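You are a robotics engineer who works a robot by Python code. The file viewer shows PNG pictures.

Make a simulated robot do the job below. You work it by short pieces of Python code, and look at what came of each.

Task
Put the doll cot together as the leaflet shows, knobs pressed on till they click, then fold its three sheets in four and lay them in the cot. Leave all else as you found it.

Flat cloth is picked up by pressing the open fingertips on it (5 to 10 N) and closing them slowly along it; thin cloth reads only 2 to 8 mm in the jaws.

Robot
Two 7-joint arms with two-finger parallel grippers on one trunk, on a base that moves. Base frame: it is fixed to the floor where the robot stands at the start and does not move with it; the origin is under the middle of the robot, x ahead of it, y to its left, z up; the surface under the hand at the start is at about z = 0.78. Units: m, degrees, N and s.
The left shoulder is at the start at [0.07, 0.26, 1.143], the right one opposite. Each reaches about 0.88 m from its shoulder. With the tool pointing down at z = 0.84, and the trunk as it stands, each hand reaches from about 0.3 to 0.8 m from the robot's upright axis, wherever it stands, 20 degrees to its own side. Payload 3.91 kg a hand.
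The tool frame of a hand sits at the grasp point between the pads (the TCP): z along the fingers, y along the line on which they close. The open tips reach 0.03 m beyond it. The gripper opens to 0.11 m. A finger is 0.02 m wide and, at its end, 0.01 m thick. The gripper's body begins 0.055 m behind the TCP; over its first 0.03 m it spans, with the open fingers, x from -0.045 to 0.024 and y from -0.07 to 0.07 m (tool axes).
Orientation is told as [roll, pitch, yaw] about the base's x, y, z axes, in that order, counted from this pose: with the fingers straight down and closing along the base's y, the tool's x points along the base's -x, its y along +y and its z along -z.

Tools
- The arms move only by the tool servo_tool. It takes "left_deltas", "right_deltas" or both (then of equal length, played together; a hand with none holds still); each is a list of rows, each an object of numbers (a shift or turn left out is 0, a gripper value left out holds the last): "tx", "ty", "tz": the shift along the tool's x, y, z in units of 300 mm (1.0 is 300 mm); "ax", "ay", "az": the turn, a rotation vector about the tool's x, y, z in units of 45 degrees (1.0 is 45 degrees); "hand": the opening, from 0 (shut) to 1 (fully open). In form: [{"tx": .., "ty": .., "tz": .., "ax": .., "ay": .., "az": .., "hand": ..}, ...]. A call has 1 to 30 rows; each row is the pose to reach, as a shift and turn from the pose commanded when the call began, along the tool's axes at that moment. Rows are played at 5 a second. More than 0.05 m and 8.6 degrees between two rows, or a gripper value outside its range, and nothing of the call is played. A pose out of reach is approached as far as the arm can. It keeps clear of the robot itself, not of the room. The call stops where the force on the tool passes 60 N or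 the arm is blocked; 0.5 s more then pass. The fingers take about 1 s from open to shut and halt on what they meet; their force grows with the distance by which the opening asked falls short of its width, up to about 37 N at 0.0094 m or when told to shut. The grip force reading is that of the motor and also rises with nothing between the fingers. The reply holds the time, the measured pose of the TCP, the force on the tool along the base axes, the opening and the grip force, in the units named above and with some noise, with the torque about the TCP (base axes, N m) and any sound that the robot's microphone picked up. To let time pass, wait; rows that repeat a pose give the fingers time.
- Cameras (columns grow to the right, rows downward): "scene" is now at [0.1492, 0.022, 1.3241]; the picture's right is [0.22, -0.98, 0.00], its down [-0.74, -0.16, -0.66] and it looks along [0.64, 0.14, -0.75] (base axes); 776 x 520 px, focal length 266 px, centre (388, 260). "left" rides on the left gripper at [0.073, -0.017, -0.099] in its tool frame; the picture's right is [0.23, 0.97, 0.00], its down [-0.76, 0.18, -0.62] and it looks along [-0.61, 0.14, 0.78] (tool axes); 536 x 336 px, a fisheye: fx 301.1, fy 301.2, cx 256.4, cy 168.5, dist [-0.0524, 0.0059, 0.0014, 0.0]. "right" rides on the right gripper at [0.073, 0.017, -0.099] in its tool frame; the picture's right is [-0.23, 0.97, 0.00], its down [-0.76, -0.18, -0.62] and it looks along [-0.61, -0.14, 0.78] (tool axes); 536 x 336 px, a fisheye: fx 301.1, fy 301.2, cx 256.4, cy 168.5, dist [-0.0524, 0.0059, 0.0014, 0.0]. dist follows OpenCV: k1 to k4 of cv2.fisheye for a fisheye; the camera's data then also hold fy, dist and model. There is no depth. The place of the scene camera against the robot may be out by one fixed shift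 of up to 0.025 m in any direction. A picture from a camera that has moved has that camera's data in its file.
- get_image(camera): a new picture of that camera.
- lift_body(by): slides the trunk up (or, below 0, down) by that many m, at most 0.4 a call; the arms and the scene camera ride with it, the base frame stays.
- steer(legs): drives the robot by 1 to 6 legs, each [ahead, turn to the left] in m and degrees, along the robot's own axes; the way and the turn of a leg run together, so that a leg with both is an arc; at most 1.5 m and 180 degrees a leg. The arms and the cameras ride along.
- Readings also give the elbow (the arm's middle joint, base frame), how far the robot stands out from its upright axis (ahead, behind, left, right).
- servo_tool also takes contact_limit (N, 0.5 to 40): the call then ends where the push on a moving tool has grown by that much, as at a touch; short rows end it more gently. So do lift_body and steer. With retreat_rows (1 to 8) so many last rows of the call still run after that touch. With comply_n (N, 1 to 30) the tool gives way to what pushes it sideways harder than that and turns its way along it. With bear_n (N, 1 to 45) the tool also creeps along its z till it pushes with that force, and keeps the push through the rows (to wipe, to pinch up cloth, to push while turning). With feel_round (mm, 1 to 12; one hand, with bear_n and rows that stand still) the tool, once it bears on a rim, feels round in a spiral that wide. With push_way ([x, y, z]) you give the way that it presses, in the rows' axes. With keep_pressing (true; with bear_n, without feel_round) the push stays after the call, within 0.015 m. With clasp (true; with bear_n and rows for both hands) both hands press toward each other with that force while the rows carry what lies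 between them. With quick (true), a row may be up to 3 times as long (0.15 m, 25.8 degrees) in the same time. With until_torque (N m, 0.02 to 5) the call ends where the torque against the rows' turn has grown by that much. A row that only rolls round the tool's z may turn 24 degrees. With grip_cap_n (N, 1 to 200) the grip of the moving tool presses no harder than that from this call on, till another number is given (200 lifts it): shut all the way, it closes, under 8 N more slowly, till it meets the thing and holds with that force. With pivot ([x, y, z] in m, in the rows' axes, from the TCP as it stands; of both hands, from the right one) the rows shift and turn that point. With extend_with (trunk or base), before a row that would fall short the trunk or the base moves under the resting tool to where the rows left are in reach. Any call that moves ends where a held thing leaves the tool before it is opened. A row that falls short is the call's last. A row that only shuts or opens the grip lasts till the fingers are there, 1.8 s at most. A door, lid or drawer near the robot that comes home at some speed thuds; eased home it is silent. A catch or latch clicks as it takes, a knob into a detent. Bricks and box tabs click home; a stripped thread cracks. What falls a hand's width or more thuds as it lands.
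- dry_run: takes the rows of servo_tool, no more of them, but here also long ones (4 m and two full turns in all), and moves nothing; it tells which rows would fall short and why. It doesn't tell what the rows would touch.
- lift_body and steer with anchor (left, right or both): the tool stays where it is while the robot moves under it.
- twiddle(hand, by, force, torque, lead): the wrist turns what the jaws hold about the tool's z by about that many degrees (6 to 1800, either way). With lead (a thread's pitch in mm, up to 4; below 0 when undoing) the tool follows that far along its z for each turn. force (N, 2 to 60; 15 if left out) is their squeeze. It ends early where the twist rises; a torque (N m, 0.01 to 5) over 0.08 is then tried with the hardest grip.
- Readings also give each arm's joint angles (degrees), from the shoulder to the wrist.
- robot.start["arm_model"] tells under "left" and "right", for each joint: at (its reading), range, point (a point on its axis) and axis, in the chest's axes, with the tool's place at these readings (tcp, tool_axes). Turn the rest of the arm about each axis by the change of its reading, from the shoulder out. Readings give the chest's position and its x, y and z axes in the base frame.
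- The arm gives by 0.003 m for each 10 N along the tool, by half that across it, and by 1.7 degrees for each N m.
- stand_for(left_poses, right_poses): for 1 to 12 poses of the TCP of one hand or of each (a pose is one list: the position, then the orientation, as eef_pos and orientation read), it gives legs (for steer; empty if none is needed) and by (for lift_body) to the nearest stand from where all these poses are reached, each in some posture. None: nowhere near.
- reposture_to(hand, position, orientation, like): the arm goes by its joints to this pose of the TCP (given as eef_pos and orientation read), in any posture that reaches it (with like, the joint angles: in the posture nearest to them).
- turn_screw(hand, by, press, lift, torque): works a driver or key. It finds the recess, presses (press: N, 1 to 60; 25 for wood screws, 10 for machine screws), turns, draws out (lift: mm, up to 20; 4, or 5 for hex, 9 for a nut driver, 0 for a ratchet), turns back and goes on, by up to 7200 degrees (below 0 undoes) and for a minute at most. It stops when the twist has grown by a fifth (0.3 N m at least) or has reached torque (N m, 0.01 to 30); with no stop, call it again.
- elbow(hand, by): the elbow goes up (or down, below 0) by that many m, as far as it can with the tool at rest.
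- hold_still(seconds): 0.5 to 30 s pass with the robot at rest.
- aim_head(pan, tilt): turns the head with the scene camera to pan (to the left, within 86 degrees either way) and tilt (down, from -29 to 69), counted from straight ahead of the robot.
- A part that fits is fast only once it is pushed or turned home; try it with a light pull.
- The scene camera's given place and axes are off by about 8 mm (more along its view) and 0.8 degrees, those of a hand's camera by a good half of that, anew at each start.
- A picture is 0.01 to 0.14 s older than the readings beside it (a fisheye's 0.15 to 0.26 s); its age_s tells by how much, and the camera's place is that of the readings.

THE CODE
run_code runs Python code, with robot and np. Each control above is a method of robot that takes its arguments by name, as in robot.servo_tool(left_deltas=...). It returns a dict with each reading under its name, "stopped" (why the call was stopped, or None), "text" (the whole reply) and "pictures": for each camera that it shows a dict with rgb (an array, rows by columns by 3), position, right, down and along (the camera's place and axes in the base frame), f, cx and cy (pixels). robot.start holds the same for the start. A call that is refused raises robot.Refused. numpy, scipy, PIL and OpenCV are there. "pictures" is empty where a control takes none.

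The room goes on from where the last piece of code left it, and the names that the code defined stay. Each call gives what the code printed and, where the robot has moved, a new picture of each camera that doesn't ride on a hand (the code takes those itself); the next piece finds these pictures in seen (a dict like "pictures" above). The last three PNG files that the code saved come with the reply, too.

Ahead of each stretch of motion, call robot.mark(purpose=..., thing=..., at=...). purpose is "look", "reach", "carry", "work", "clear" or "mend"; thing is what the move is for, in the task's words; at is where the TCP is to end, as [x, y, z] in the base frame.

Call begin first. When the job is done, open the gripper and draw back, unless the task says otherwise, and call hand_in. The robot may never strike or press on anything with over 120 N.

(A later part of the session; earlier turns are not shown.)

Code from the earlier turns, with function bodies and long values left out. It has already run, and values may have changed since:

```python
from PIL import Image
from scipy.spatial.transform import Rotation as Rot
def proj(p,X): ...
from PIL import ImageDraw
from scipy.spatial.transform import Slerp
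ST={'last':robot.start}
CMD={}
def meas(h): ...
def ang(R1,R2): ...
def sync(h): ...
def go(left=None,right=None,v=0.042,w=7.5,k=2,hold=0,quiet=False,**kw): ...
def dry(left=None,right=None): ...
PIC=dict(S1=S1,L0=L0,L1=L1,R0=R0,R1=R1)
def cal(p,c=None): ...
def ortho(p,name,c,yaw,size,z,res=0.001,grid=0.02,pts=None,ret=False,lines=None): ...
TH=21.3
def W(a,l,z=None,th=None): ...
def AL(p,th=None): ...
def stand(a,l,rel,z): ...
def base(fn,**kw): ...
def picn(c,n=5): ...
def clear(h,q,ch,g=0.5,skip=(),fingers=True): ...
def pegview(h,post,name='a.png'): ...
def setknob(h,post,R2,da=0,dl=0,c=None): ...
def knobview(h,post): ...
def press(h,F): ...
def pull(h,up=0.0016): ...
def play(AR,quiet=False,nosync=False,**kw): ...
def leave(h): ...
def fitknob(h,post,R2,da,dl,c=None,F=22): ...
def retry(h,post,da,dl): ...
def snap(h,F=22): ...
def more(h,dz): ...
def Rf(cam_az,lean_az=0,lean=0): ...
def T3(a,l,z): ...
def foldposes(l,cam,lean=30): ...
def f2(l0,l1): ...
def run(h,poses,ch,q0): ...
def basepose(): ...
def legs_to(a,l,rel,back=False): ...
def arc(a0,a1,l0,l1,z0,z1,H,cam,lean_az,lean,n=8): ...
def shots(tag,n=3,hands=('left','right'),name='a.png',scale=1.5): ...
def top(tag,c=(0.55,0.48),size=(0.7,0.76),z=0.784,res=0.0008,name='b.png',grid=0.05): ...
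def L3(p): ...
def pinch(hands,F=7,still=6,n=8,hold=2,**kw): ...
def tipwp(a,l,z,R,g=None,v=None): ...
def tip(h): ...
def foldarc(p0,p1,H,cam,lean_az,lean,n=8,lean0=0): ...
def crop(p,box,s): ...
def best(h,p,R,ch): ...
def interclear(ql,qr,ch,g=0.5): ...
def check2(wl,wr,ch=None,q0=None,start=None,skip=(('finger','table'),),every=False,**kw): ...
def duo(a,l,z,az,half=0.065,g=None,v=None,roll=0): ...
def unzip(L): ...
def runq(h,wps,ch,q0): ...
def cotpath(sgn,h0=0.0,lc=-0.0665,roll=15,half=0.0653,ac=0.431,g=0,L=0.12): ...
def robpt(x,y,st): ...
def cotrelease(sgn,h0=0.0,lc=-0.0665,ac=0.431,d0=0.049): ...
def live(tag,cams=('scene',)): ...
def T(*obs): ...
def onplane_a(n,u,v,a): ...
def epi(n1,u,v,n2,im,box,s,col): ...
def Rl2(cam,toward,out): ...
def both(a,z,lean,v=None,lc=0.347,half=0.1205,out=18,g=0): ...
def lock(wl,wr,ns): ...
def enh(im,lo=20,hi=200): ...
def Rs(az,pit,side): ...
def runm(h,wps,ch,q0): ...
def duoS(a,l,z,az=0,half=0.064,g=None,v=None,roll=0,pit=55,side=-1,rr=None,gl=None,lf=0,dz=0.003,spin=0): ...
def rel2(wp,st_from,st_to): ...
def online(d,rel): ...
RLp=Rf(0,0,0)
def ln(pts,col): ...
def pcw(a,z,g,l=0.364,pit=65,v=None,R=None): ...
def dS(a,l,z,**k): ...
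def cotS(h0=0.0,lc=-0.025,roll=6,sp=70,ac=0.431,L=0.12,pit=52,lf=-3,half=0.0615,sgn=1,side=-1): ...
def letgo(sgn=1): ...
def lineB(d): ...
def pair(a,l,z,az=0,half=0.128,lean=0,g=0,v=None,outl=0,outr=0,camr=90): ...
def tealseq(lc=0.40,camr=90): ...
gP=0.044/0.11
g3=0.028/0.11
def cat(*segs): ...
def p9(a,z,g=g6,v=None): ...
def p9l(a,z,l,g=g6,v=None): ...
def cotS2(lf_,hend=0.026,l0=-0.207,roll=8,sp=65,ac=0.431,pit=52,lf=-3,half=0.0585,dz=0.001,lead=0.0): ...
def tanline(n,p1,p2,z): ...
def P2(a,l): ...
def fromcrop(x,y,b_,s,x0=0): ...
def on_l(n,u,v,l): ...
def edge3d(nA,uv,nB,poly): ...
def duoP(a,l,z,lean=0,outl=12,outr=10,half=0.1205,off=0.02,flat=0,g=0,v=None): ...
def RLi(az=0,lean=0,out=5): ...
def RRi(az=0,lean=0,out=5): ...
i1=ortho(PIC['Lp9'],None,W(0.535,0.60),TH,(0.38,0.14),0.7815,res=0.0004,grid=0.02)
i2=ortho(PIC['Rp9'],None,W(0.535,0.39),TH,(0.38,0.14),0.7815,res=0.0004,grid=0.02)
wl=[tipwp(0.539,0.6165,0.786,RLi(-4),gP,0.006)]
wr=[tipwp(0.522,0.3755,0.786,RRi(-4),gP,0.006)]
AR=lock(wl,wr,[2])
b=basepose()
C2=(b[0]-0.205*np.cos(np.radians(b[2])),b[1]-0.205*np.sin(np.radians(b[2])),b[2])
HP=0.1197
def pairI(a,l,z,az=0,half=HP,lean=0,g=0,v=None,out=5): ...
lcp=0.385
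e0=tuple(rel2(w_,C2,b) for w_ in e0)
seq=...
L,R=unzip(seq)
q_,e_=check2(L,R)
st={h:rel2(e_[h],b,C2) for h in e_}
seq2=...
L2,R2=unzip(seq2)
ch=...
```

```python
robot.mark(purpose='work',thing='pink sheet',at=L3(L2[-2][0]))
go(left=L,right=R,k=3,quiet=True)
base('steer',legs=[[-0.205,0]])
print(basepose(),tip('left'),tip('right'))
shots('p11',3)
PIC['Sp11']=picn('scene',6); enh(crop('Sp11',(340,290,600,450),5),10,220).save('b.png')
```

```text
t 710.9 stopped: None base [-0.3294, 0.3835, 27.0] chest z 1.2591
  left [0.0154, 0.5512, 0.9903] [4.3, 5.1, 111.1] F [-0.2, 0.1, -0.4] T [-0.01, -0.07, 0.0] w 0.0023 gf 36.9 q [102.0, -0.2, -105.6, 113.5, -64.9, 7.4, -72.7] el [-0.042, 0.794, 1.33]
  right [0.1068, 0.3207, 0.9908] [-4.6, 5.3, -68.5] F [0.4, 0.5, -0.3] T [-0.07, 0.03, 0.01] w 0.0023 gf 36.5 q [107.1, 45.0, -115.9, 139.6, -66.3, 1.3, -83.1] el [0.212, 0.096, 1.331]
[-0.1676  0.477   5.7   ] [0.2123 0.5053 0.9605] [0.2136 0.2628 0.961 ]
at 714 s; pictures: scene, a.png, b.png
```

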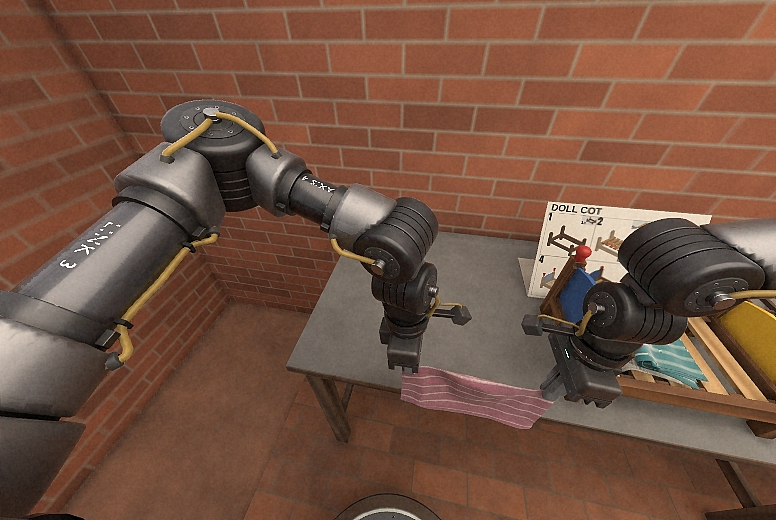

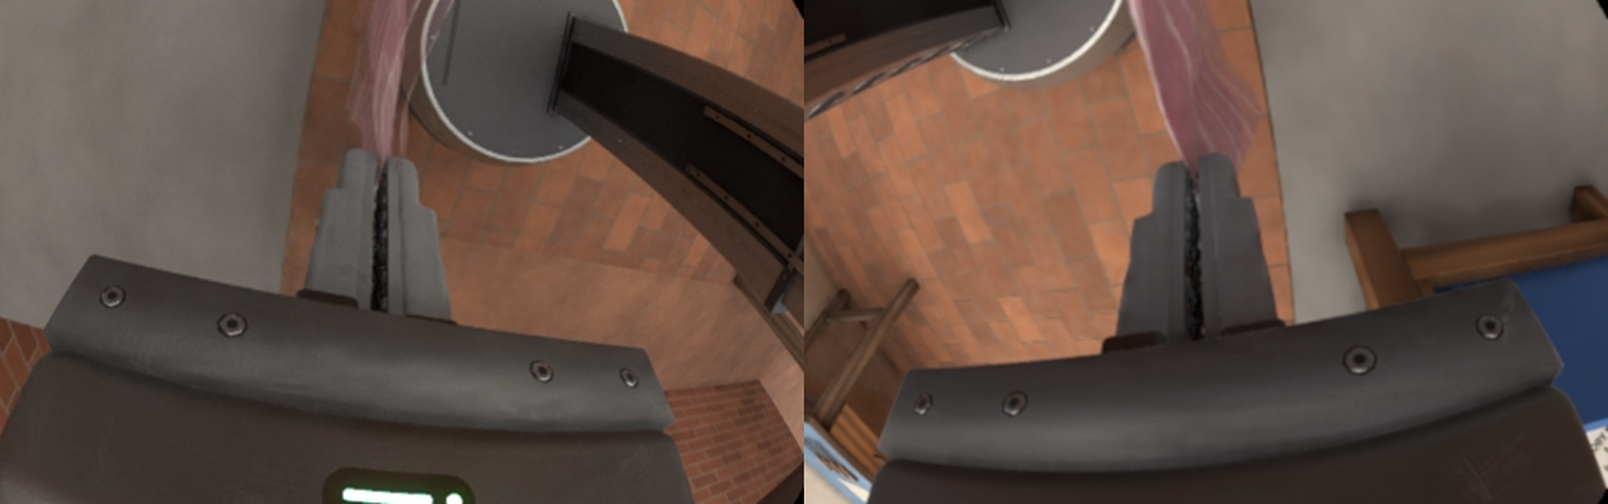

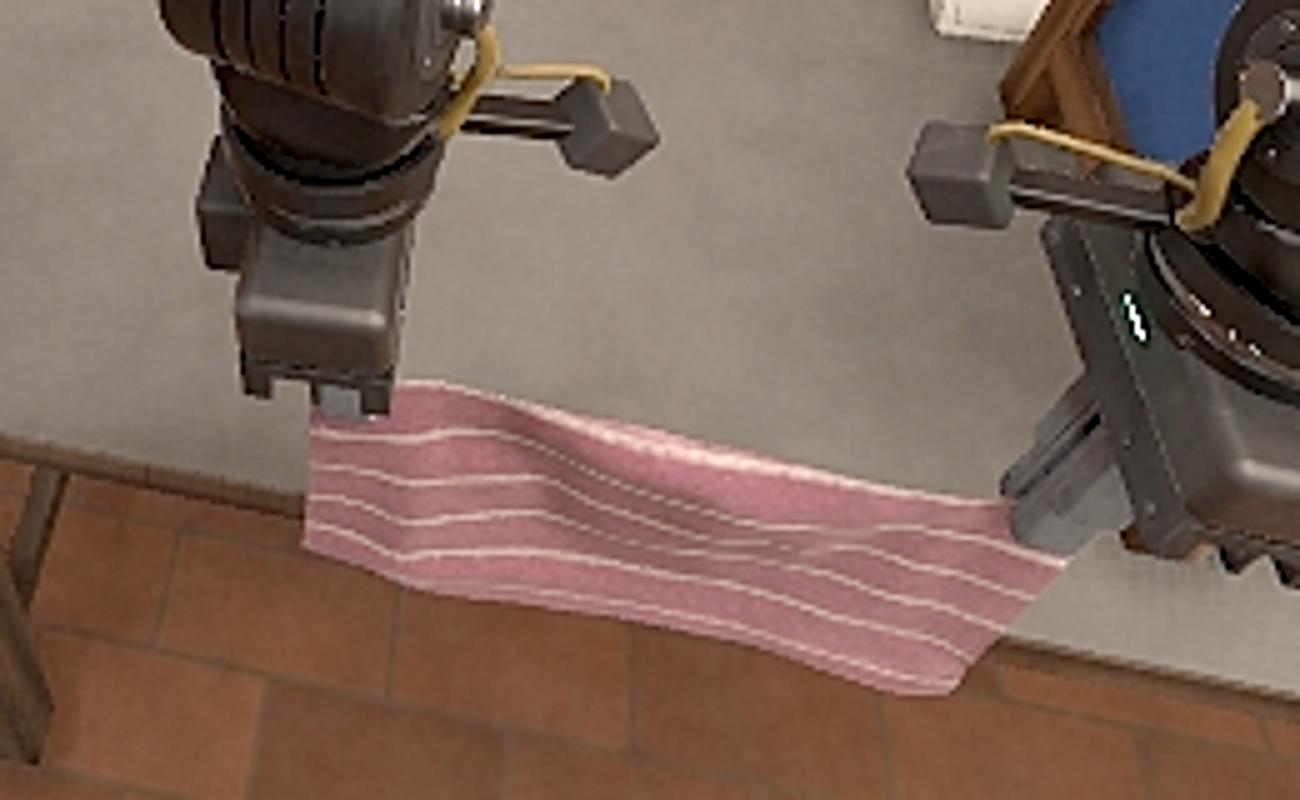

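```python
k_=dict(half=0.1215)
seq2=[pairI(0.203,lcp,0.935,lean=5,v=0.016,**k_),pairI(0.203,lcp,0.897,lean=5,v=0.018,**k_),pairI(0.25,lcp,0.872,lean=5,v=0.016,**k_),pairI(0.305,lcp,0.838,lean=8,v=0.016,**k_),pairI(0.340,lcp,0.806,lean=10,v=0.013,**k_),pairI(0.361,lcp,0.793,lean=11,v=0.009,**k_)]
L2,R2=unzip(seq2); check2(L2,R2); dry(L2,R2)
go(left=L2,right=R2)
print(tip('left'),tip('right'))
shots('p12',4)
top('p12',c=(0.34,0.40),size=(0.44,0.6),res=0.0006)
```

```text
20 rows; inter (0.049, 'cam', 'cam') ik {'left': 0.0, 'right': 0.0} clear {'left': (0.083, 'house', 'table'), 'right': (0.059, 'j6', 'NL')}
  end [  81.  -14. -122.   48.  -62.   24. -119.] [  82.   33. -113.   84.  -64.    8. -123.]
20 rows: every row is in reach
t 718.9 stopped: None base [-0.3297, 0.3834, 27.0] chest z 1.2591
  left [0.1547, 0.6065, 0.8242] [10.7, 4.8, 111.3] F [-0.8, 0.2, 0.2] T [-0.04, -0.13, 0.02] w 0.0023 gf 36.3 q [83.1, -14.1, -127.1, 50.9, -57.2, 27.5, -114.3] el [-0.017, 0.711, 1.197]
  right [0.2442, 0.3757, 0.8239] [-10.5, 4.9, -68.8] F [0.4, -0.2, -0.3] T [0.02, 0.07, 0.0] w 0.0023 gf 37.2 q [85.2, 31.5, -120.5, 85.1, -57.8, 10.1, -120.2] el [0.228, 0.186, 1.215]
  >> left joints allow a turn about the tool's z of: [70.0, -310.0] | right joints allow a turn about the tool's z of: [300.0, -60.0]
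[0.3589 0.5064 0.7948] [0.3585 0.2639 0.7945]
at 719 s; pictures: scene, a.png, b.png
```

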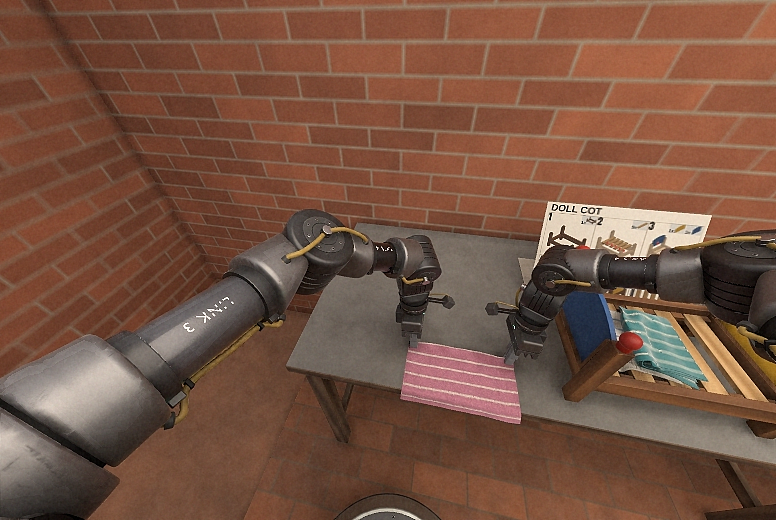

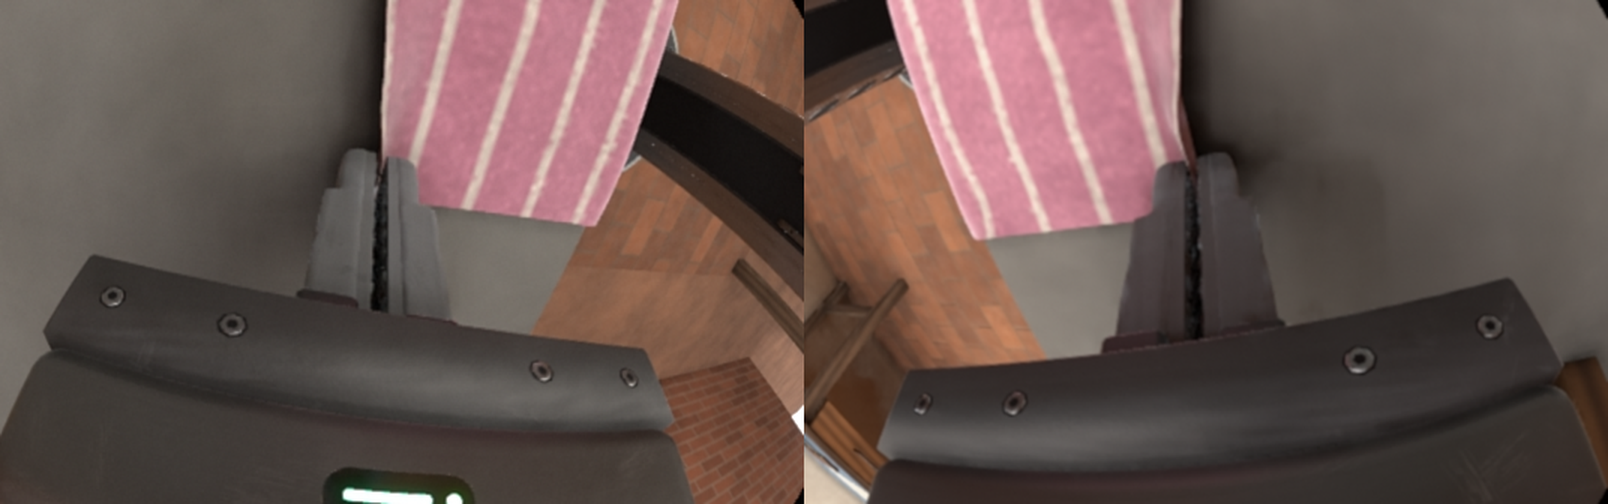

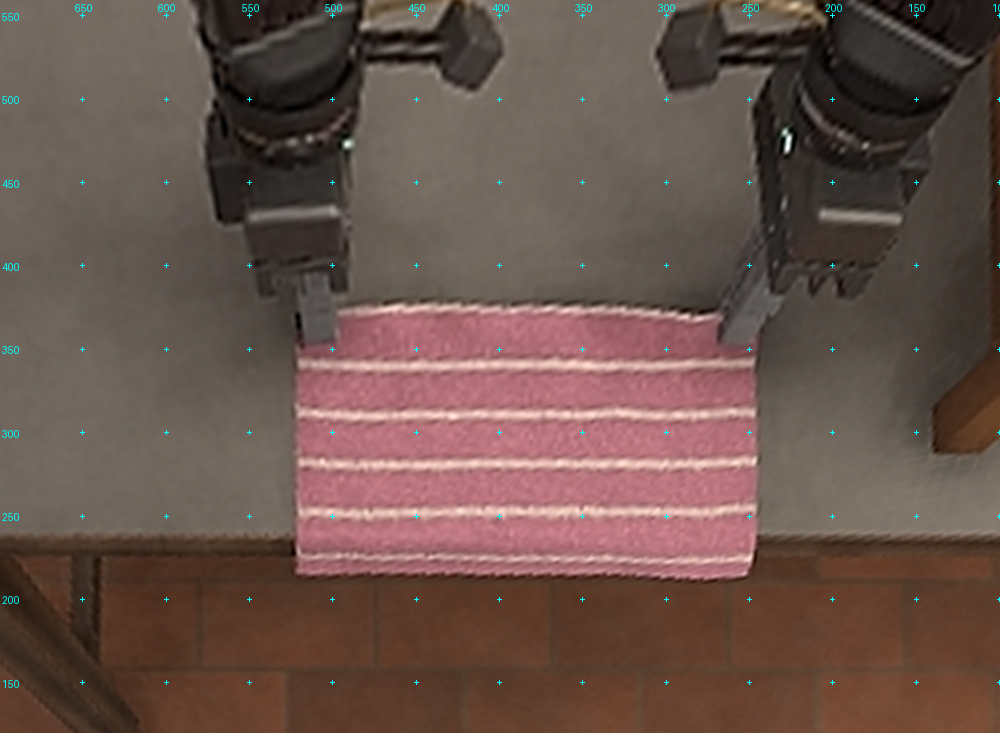

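```python
for h in('left','right'): sync(h); CMD[h][2]=0.
b=basepose(); back=0.19
S3=(b[0]-back*np.cos(np.radians(-55)),b[1]-back*np.sin(np.radians(-55)),-55); print(b,np.round(S3,3))
rel_=[pairI(0.366,lcp,0.795,lean=11,v=0.006,**k_),pairI(0.370,lcp,0.796,lean=11,g=g3,v=0.0015,**k_),pairI(0.382,lcp,0.812,lean=10,g=g3,v=0.008,**k_),pairI(0.382,lcp+0.01,0.86,lean=5,g=g3,v=0.02,half=0.13)]
L,R=unzip(rel_)
preR=tipwp(0.15,0.37,1.09,Rs(0,62,-1),0.058/0.11); preL=tipwp(0.35,0.41,1.10,Rf(0,0,-8),0.049/0.11)
eL,eR=rel2(preL,S3,b),rel2(preR,S3,b)
def mid(w0,w1,t=0.5,via=None):
    return ((w0[0]*(1-t)+w1[0]*t)+np.array([0,0,0.02]),via if via is not None else Slerp([0,1],Rot.from_matrix([w0[1],w1[1]]))(t).as_matrix(),0.4)
mL=mid(L[-1],eL); mR=mid(R[-1],eR)
print(AL(mL[1][:,0]).round(2),AL(mR[1][:,0]).round(2),ang(L[-1][1],eL[1]))
q_,e_=check2(L+[mL,eL],R+[mR,eR])
worst=(9,)
for d,rel in [(0,r_) for r_ in np.linspace(b[2],-55,14)]+[(x,-55) for x in np.linspace(0,back,5)]:
    ch=stand(b[0]-d*np.cos(np.radians(-55)),b[1]-d*np.sin(np.radians(-55)),rel,1.25); worst=min(worst,clear('left',q_['left'],ch),clear('right',q_['right'],ch))
print(worst)
```

```text
[-0.1679  0.477   5.7   ] [ -0.277   0.633 -55.   ]
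[ 0.96 -0.25  0.08] [0.82 0.46 0.32] 151.30418935984883
32 rows; inter (0.048, 'cam', 'cam') ik {'left': 0.0, 'right': 0.0} clear {'left': (0.085, 'house', 'table'), 'right': (0.067, 'j6', 'blue')}
  end [ 126.   41. -123.  100.  -80.   17.   18.] [ 82.   1. -83. 117. -54. -54.  36.]
(0.09, 'finger', 'NL')
at 719 s; pictures: none, as the robot has not moved
```

```python
AR=cat((L,R,dict(k=1)),([mL,eL],[mR,eR],dict(k=2,w=8.2)))
robot.mark(purpose='clear',thing='pink sheet',at=L3(eR[0]))
play(AR)
top('p13',c=(0.34,0.40),size=(0.44,0.6),res=0.0006)
```

```text
t 727.3 stopped: None base [-0.3297, 0.3834, 27.0] chest z 1.259
  left [-0.023, 0.9704, 1.1282] [0.0, 7.5, -98.1] F [0.2, -0.2, -0.5] T [0.02, 0.02, 0.03] w 0.0476 gf 0.1 q [127.8, 39.9, -127.6, 100.1, -76.3, 18.5, 18.2] el [-0.263, 0.967, 1.432]
  right [-0.0123, 0.7419, 1.1057] [-62.1, -0.3, 172.3] F [0.3, -0.3, 0.6] T [-0.09, 0.06, 0.1] w 0.0581 gf 0.1 q [84.6, 1.3, -85.6, 117.5, -51.1, -52.5, 37.1] el [0.177, 0.381, 1.226]
  >> left joints allow a turn about the tool's z of: [190.0, -150.0] | right joints allow a turn about the tool's z of: [150.0, -230.0]
at 727 s; pictures: scene, b.png
```

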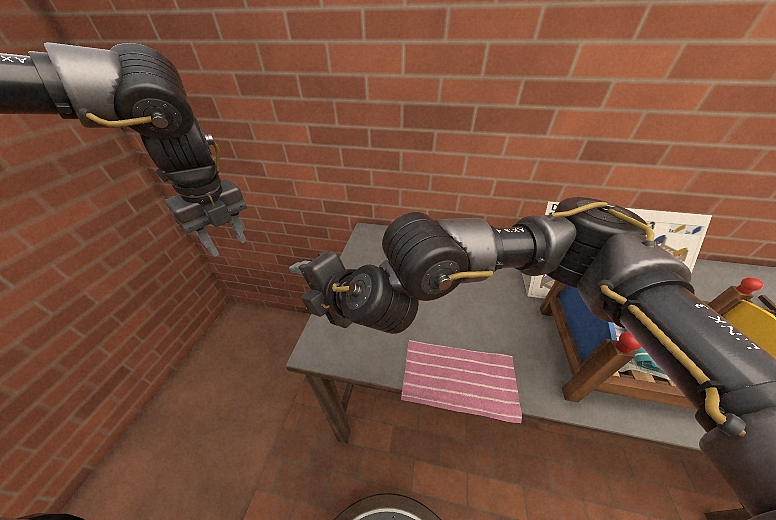

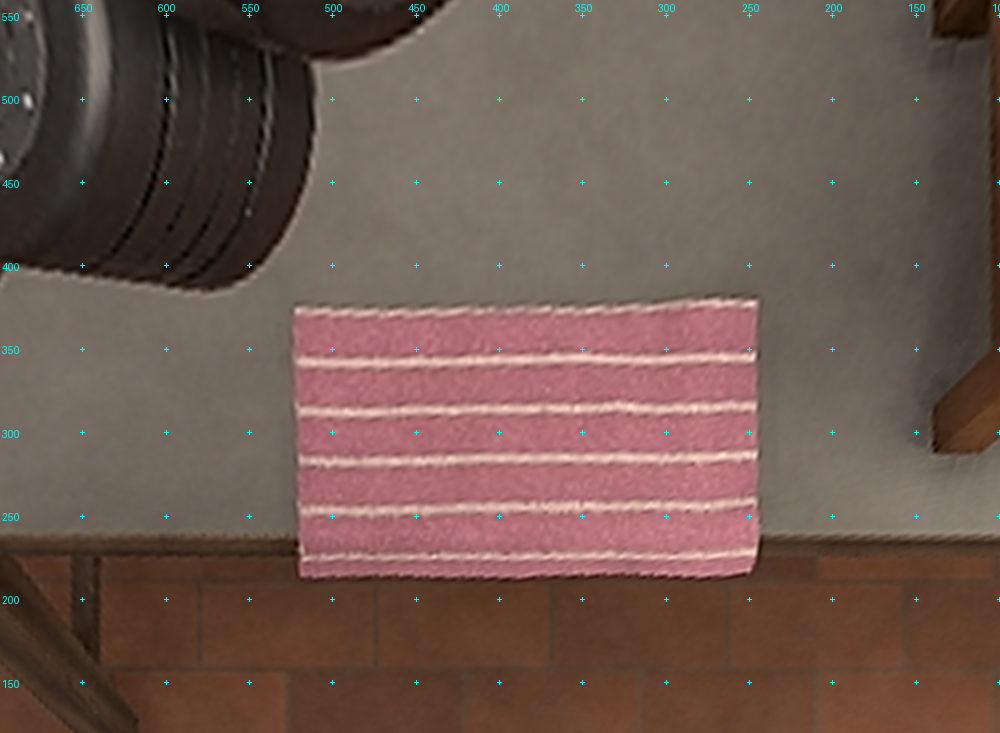

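```python
robot.mark(purpose='reach',thing='pink sheet',at=L3(pcw(0.2375,0.784,0.003,l=0.38)[0]))
base('steer',legs=[[0,round(-55-b[2],1)],[-back,0]])
print(basepose(),tip('left'),tip('right'))
r=robot.aim_head(pan=25,tilt=42); ST['last']=r
top('p14',c=(0.34,0.40),size=(0.44,0.6),res=0.0006)
PIC['Lp14']=picn('left',6)
i1=ortho(PIC['Lp14'],'a.png',W(0.29,0.385),TH,(0.24,0.42),0.782,res=0.0003,grid=0.02)
print(AL(cal(PIC['Lp14'])['position']),AL(cal(PIC['Sp14'])['position']))
```

```text
t 731.9 stopped: None base [-0.4897, 0.4944, -33.6] chest z 1.259
  left [0.166, 0.5126, 1.1294] [0.1, 7.6, -158.9] F [-0.1, -0.4, -0.4] T [0.06, -0.01, 0.02] w 0.0476 gf 0.1 q [127.7, 39.9, -127.6, 100.0, -76.4, 18.5, 18.1] el [0.047, 0.719, 1.432]
  right [-0.0282, 0.3917, 1.1067] [-62.1, -0.3, 111.4] F [-0.3, 0.0, 0.4] T [0.01, 0.07, 0.06] w 0.0581 gf 0.0 q [84.7, 1.2, -85.6, 117.5, -51.5, -52.6, 37.6] el [-0.248, 0.05, 1.226]
[ -0.2767   0.6385 -54.9   ] [0.3448 0.4172 1.0997] [0.1425 0.3753 1.0927]
[0.4043 0.4294 1.242 ] [-0.1742  0.5344  1.4524]
at 733 s; pictures: scene, b.png, a.png
```

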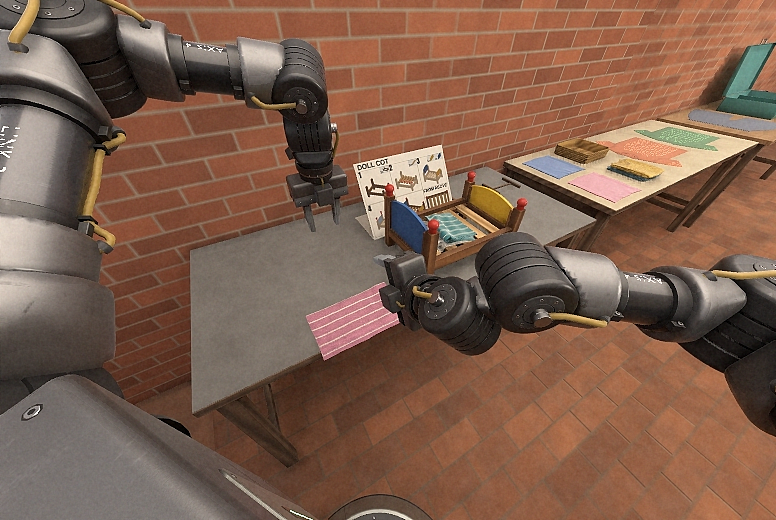

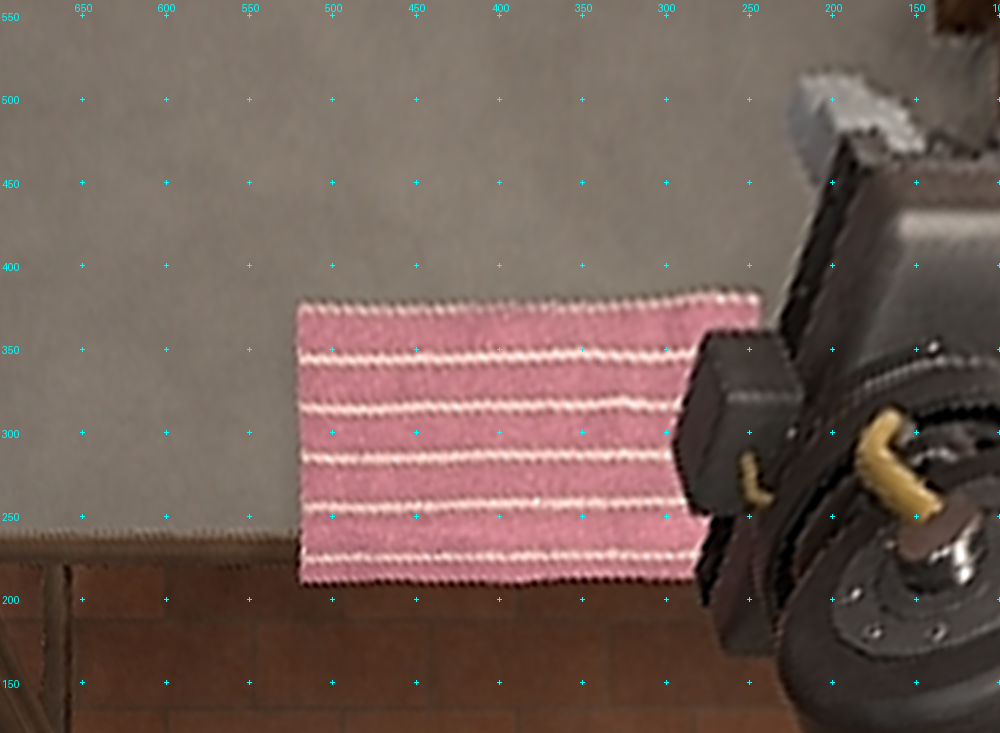

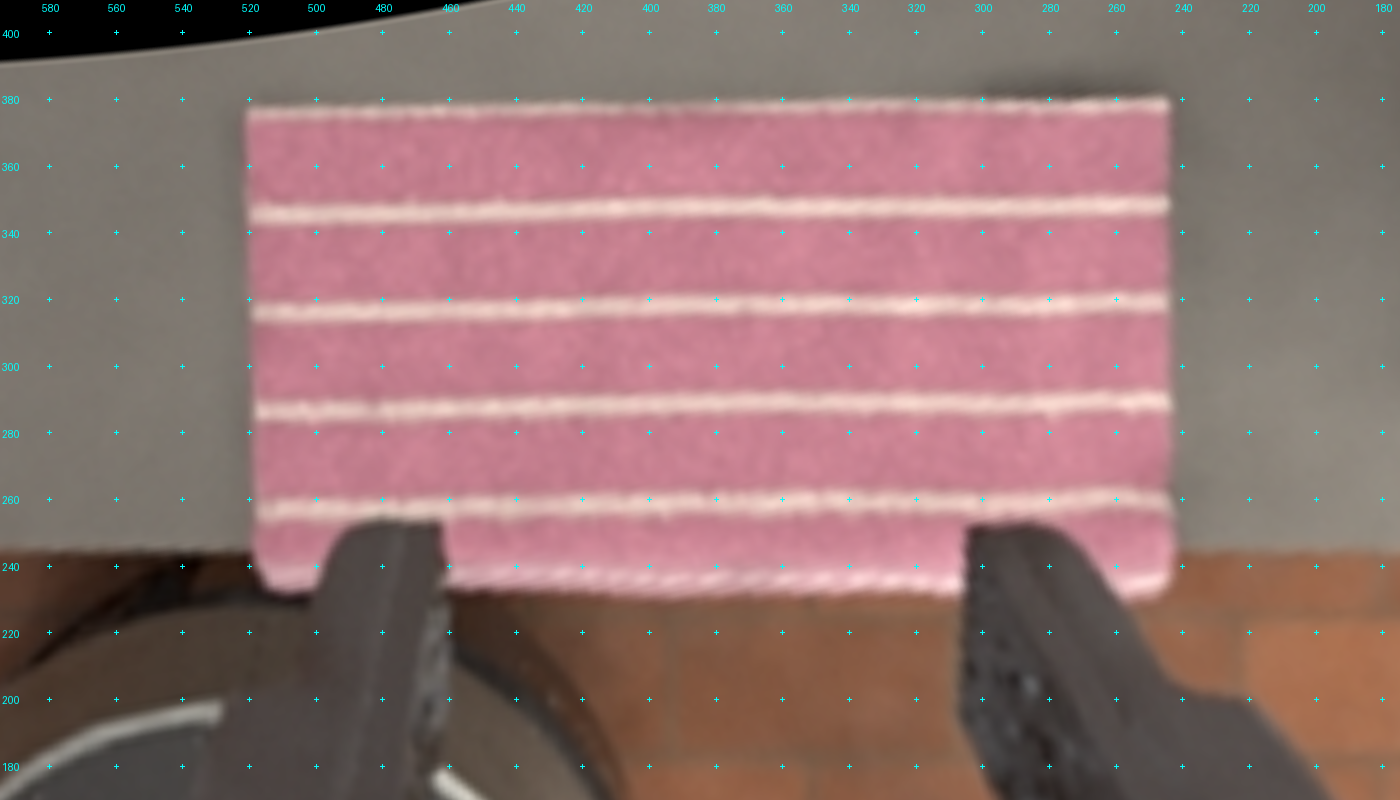

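```python
for h in('left','right'): sync(h)
lm=0.375; pit=68; Rq=Rs(0,pit,-1)
wl=[tipwp(0.360,0.379,0.86,RLp),tipwp(0.3635,0.377,0.805,RLp,None,0.02)]
wr=[tipwp(0.17,0.372,0.86,Rq),pcw(0.20,0.745,0.056,l=lm,pit=pit,R=Rq,v=0.025)]
q_,e_=check2(wl,wr); dry(right=wr+[pcw(0.239,0.745,0.056,l=lm,pit=pit,R=Rq,v=0.025)])
go(left=wl,right=wr,quiet=True)
print(tip('left'),tip('right'))
shots('p15',5)
box=(160,0,380,230);s=5
im=enh(crop('Rp15',box,s),10,230);D=ImageDraw.Draw(im);pc=cal(PIC['Rp15'])
ls=np.linspace(0.30,0.48,20)
ln([(0.243,l,0.78) for l in ls],(255,255,0)); ln([(0.243,l,0.76) for l in ls],(200,160,0))
ln([(a,lm,0.76) for a in np.linspace(0.2,0.26,5)],(0,0,255))
ln([(0.224,lm,z) for z in np.linspace(0.75,0.78,5)],(0,255,0))
im.save('b.png')
```

```text
12 rows; inter (0.13, 'block', 'finger') ik {'left': 0.0, 'right': 0.0} clear {'left': (0.104, 'house', 'table'), 'right': (0.105, 'house', 'table')}
  end [  84.   35. -116.   70.  -60.    5.    2.] [  43.   -5. -105.   65.   19.  -21.  -34.]
14 rows: every row is in reach
[0.3639 0.3769 0.8049] [0.2105 0.3759 0.7714]
at 736 s; pictures: scene, a.png, b.png
```

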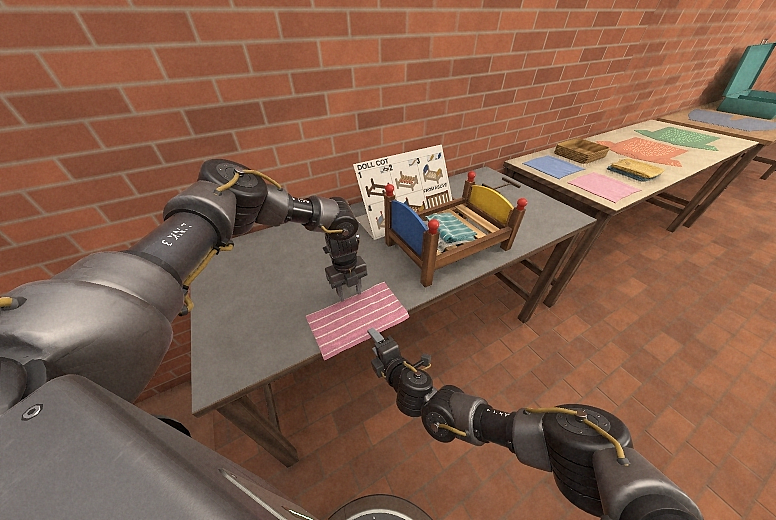

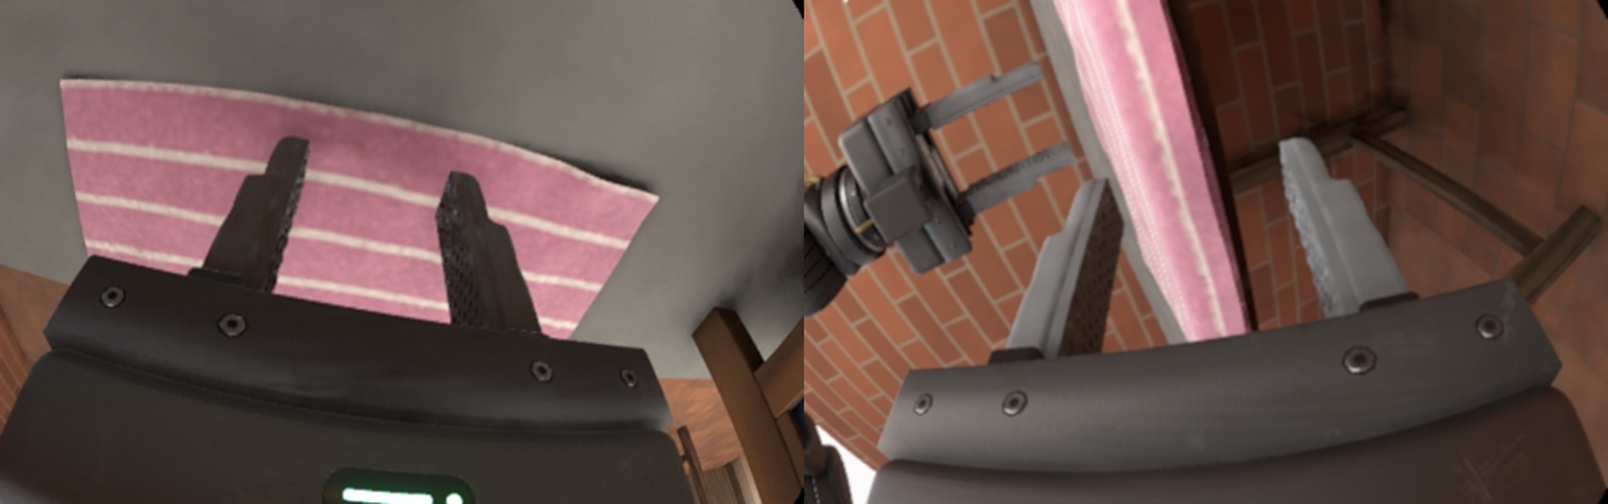

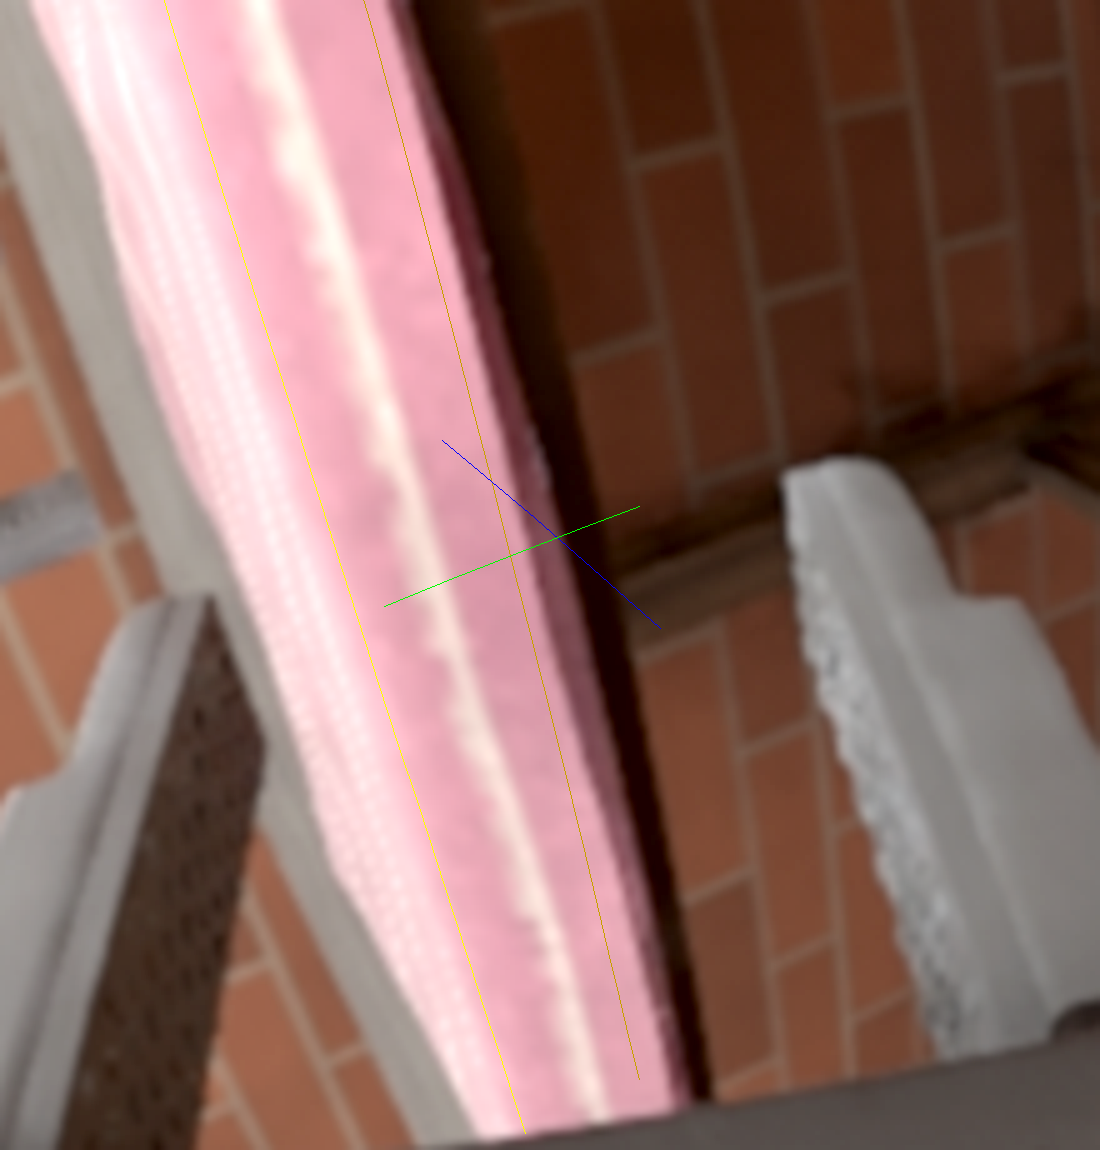

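```python
for h in('left','right'): sync(h)
R76=Rs(0,76,-1)
wr=[pcw(0.2385,0.745,0.056,l=lm,pit=68,R=Rq,v=0.013),pcw(0.2385,0.756,0.056,l=lm,pit=70,R=Rs(0,70,-1),v=0.008),pcw(0.236,0.772,0.056,l=lm,pit=74,R=Rs(0,74,-1),v=0.008),pcw(0.237,0.7835,0.056,l=lm,pit=76,R=R76,v=0.007)]
wl=[tipwp(0.3635,0.377,0.786,RLp,None,0.01)]
dry(wl,wr)
go(left=wl,right=wr,k=1,quiet=True)
print(tip('left'),tip('right'))
shots('p16',5)
box=(250,20,420,220);s=5
im=enh(crop('Rp16',box,s),0,230);D=ImageDraw.Draw(im);pc=cal(PIC['Rp16'])
p,R=meas('right'); w_=ST['last']['right_width']/2
for d in (0.03,0.02,0.01,0.0):
    pts=[proj(pc,p+R@[x,w_,d]) for x in(-0.01,0.01)]
    D.line([((x-box[0]+.5)*s,(y-box[1]+.5)*s) for x,y in pts],fill=(0,255,0))
im.save('b.png')
PIC['Sp16']=picn('scene',12); enh(crop('Sp16',(315,285,415,365),11),10,240).save('c.png')
```

```text
10 rows: every row is in reach
[0.3634 0.3774 0.786 ] [0.244  0.3741 0.8099]
at 738 s; pictures: scene, a.png, b.png, c.png
```

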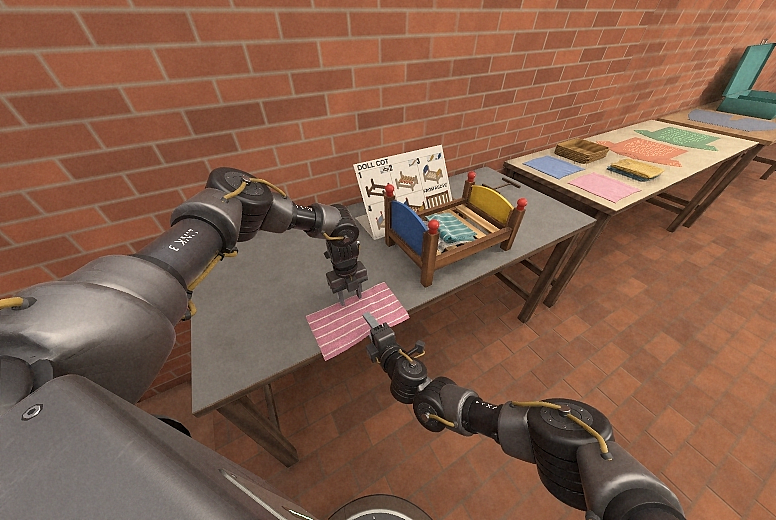

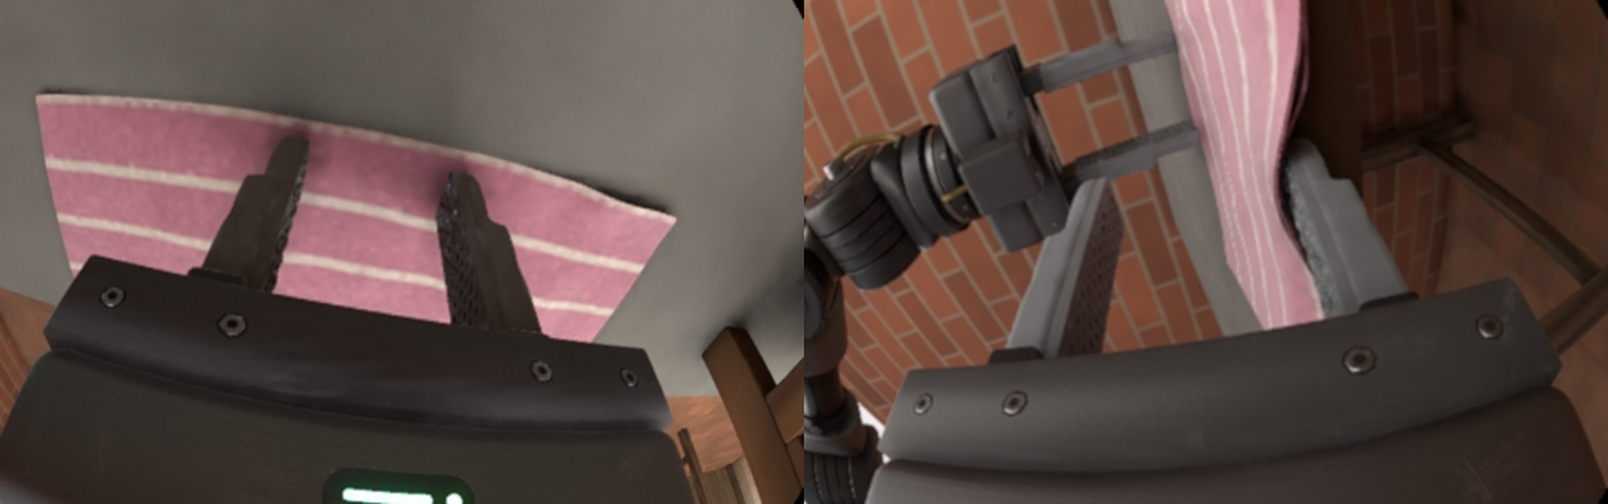

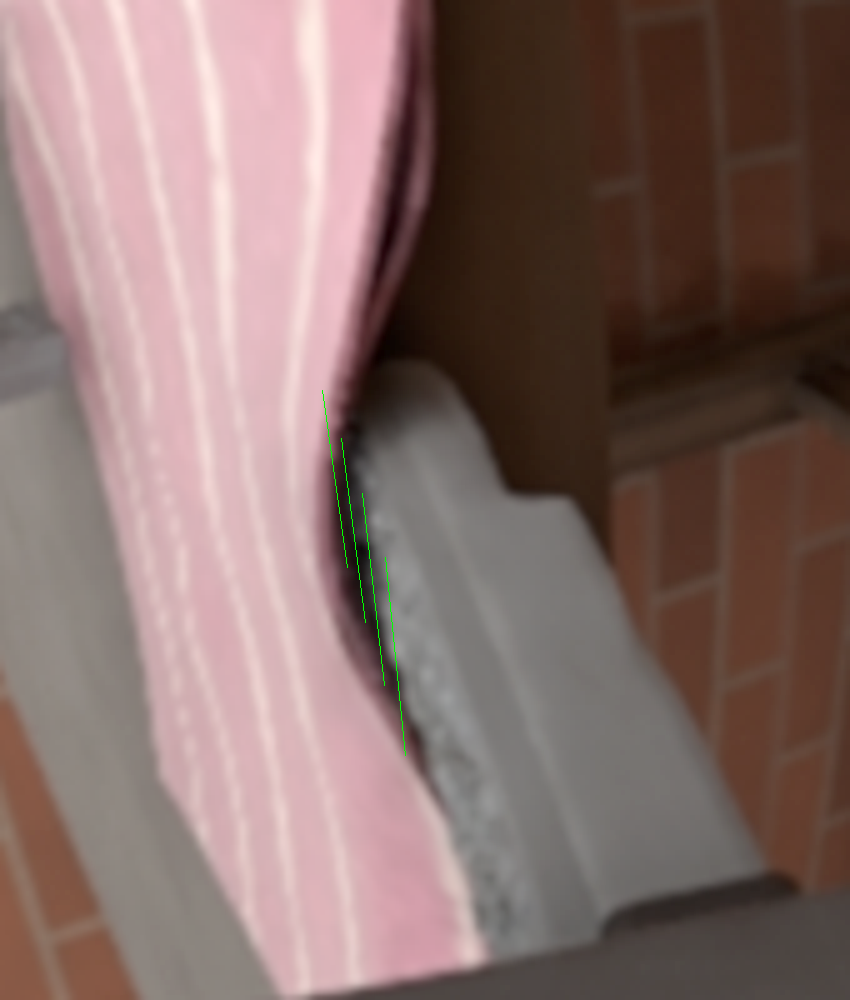

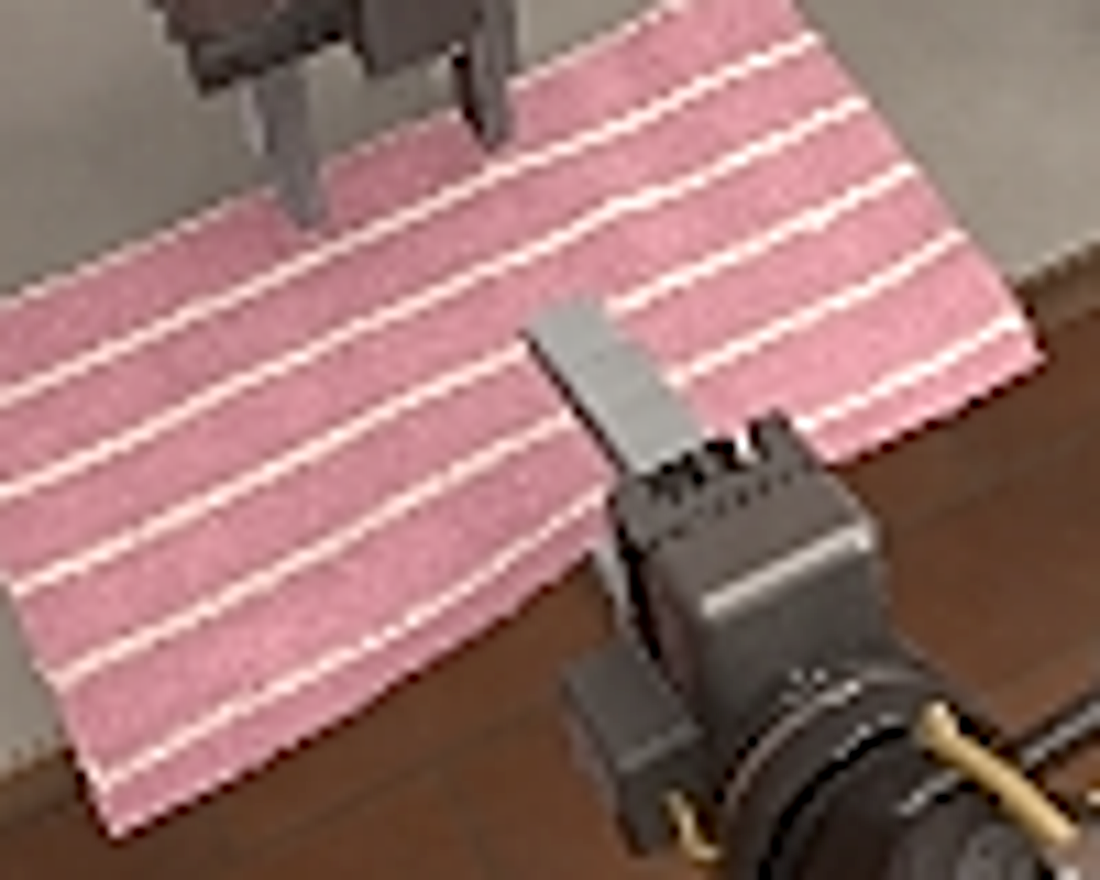

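```python
rows=[]
for g,gg in zip([0.045,0.034,0.023,0.012,0.003,0.003,0.003],[0.050,0.040,0.029,0.018,0.007,0,0]):
    p,R,_=pcw(0.237,0.7835,g,l=lm,pit=76,R=R76); rows.append((p,R,gg/0.11))
play({'right':rows})
print(tip('right'))
if 0.002<ST['last']['right_width']<0.0045:
    pinch(['left'],F=7,still=4,n=8,hold=2)
    print(tip('left'))
shots('p17',3)
```

```text
t 740.6 stopped: None base [-0.4897, 0.4943, -33.6] chest z 1.2595
  right [0.0584, 0.4241, 0.7919] [-75.7, 0.0, 111.1] F [-0.2, -0.2, 0.8] T [-0.02, 0.16, 0.07] w 0.0027 gf 31.2 q [46.5, -12.0, -118.7, 52.8, 31.2, -17.0, -20.8] el [-0.306, 0.186, 0.998]
  >> right joints allow a turn about the tool's z of: [100.0, -170.0]
[0.2375 0.3738 0.7845]
t 745.2 stopped: None base [-0.4897, 0.4943, -33.6] chest z 1.2595
  left [0.2013, 0.4827, 0.812] [0.3, 0.0, -158.6] F [-0.8, -0.2, 7.2] T [-0.03, 0.0, 0.03] w 0.0074 gf 36.0 q [84.4, 33.0, -123.9, 68.2, -53.3, 8.4, 4.5] el [0.087, 0.645, 1.21]
  >> left joints allow a turn about the tool's z of: [190.0, -190.0]
[0.3629 0.3764 0.782 ]
at 745 s; pictures: scene, a.png
```

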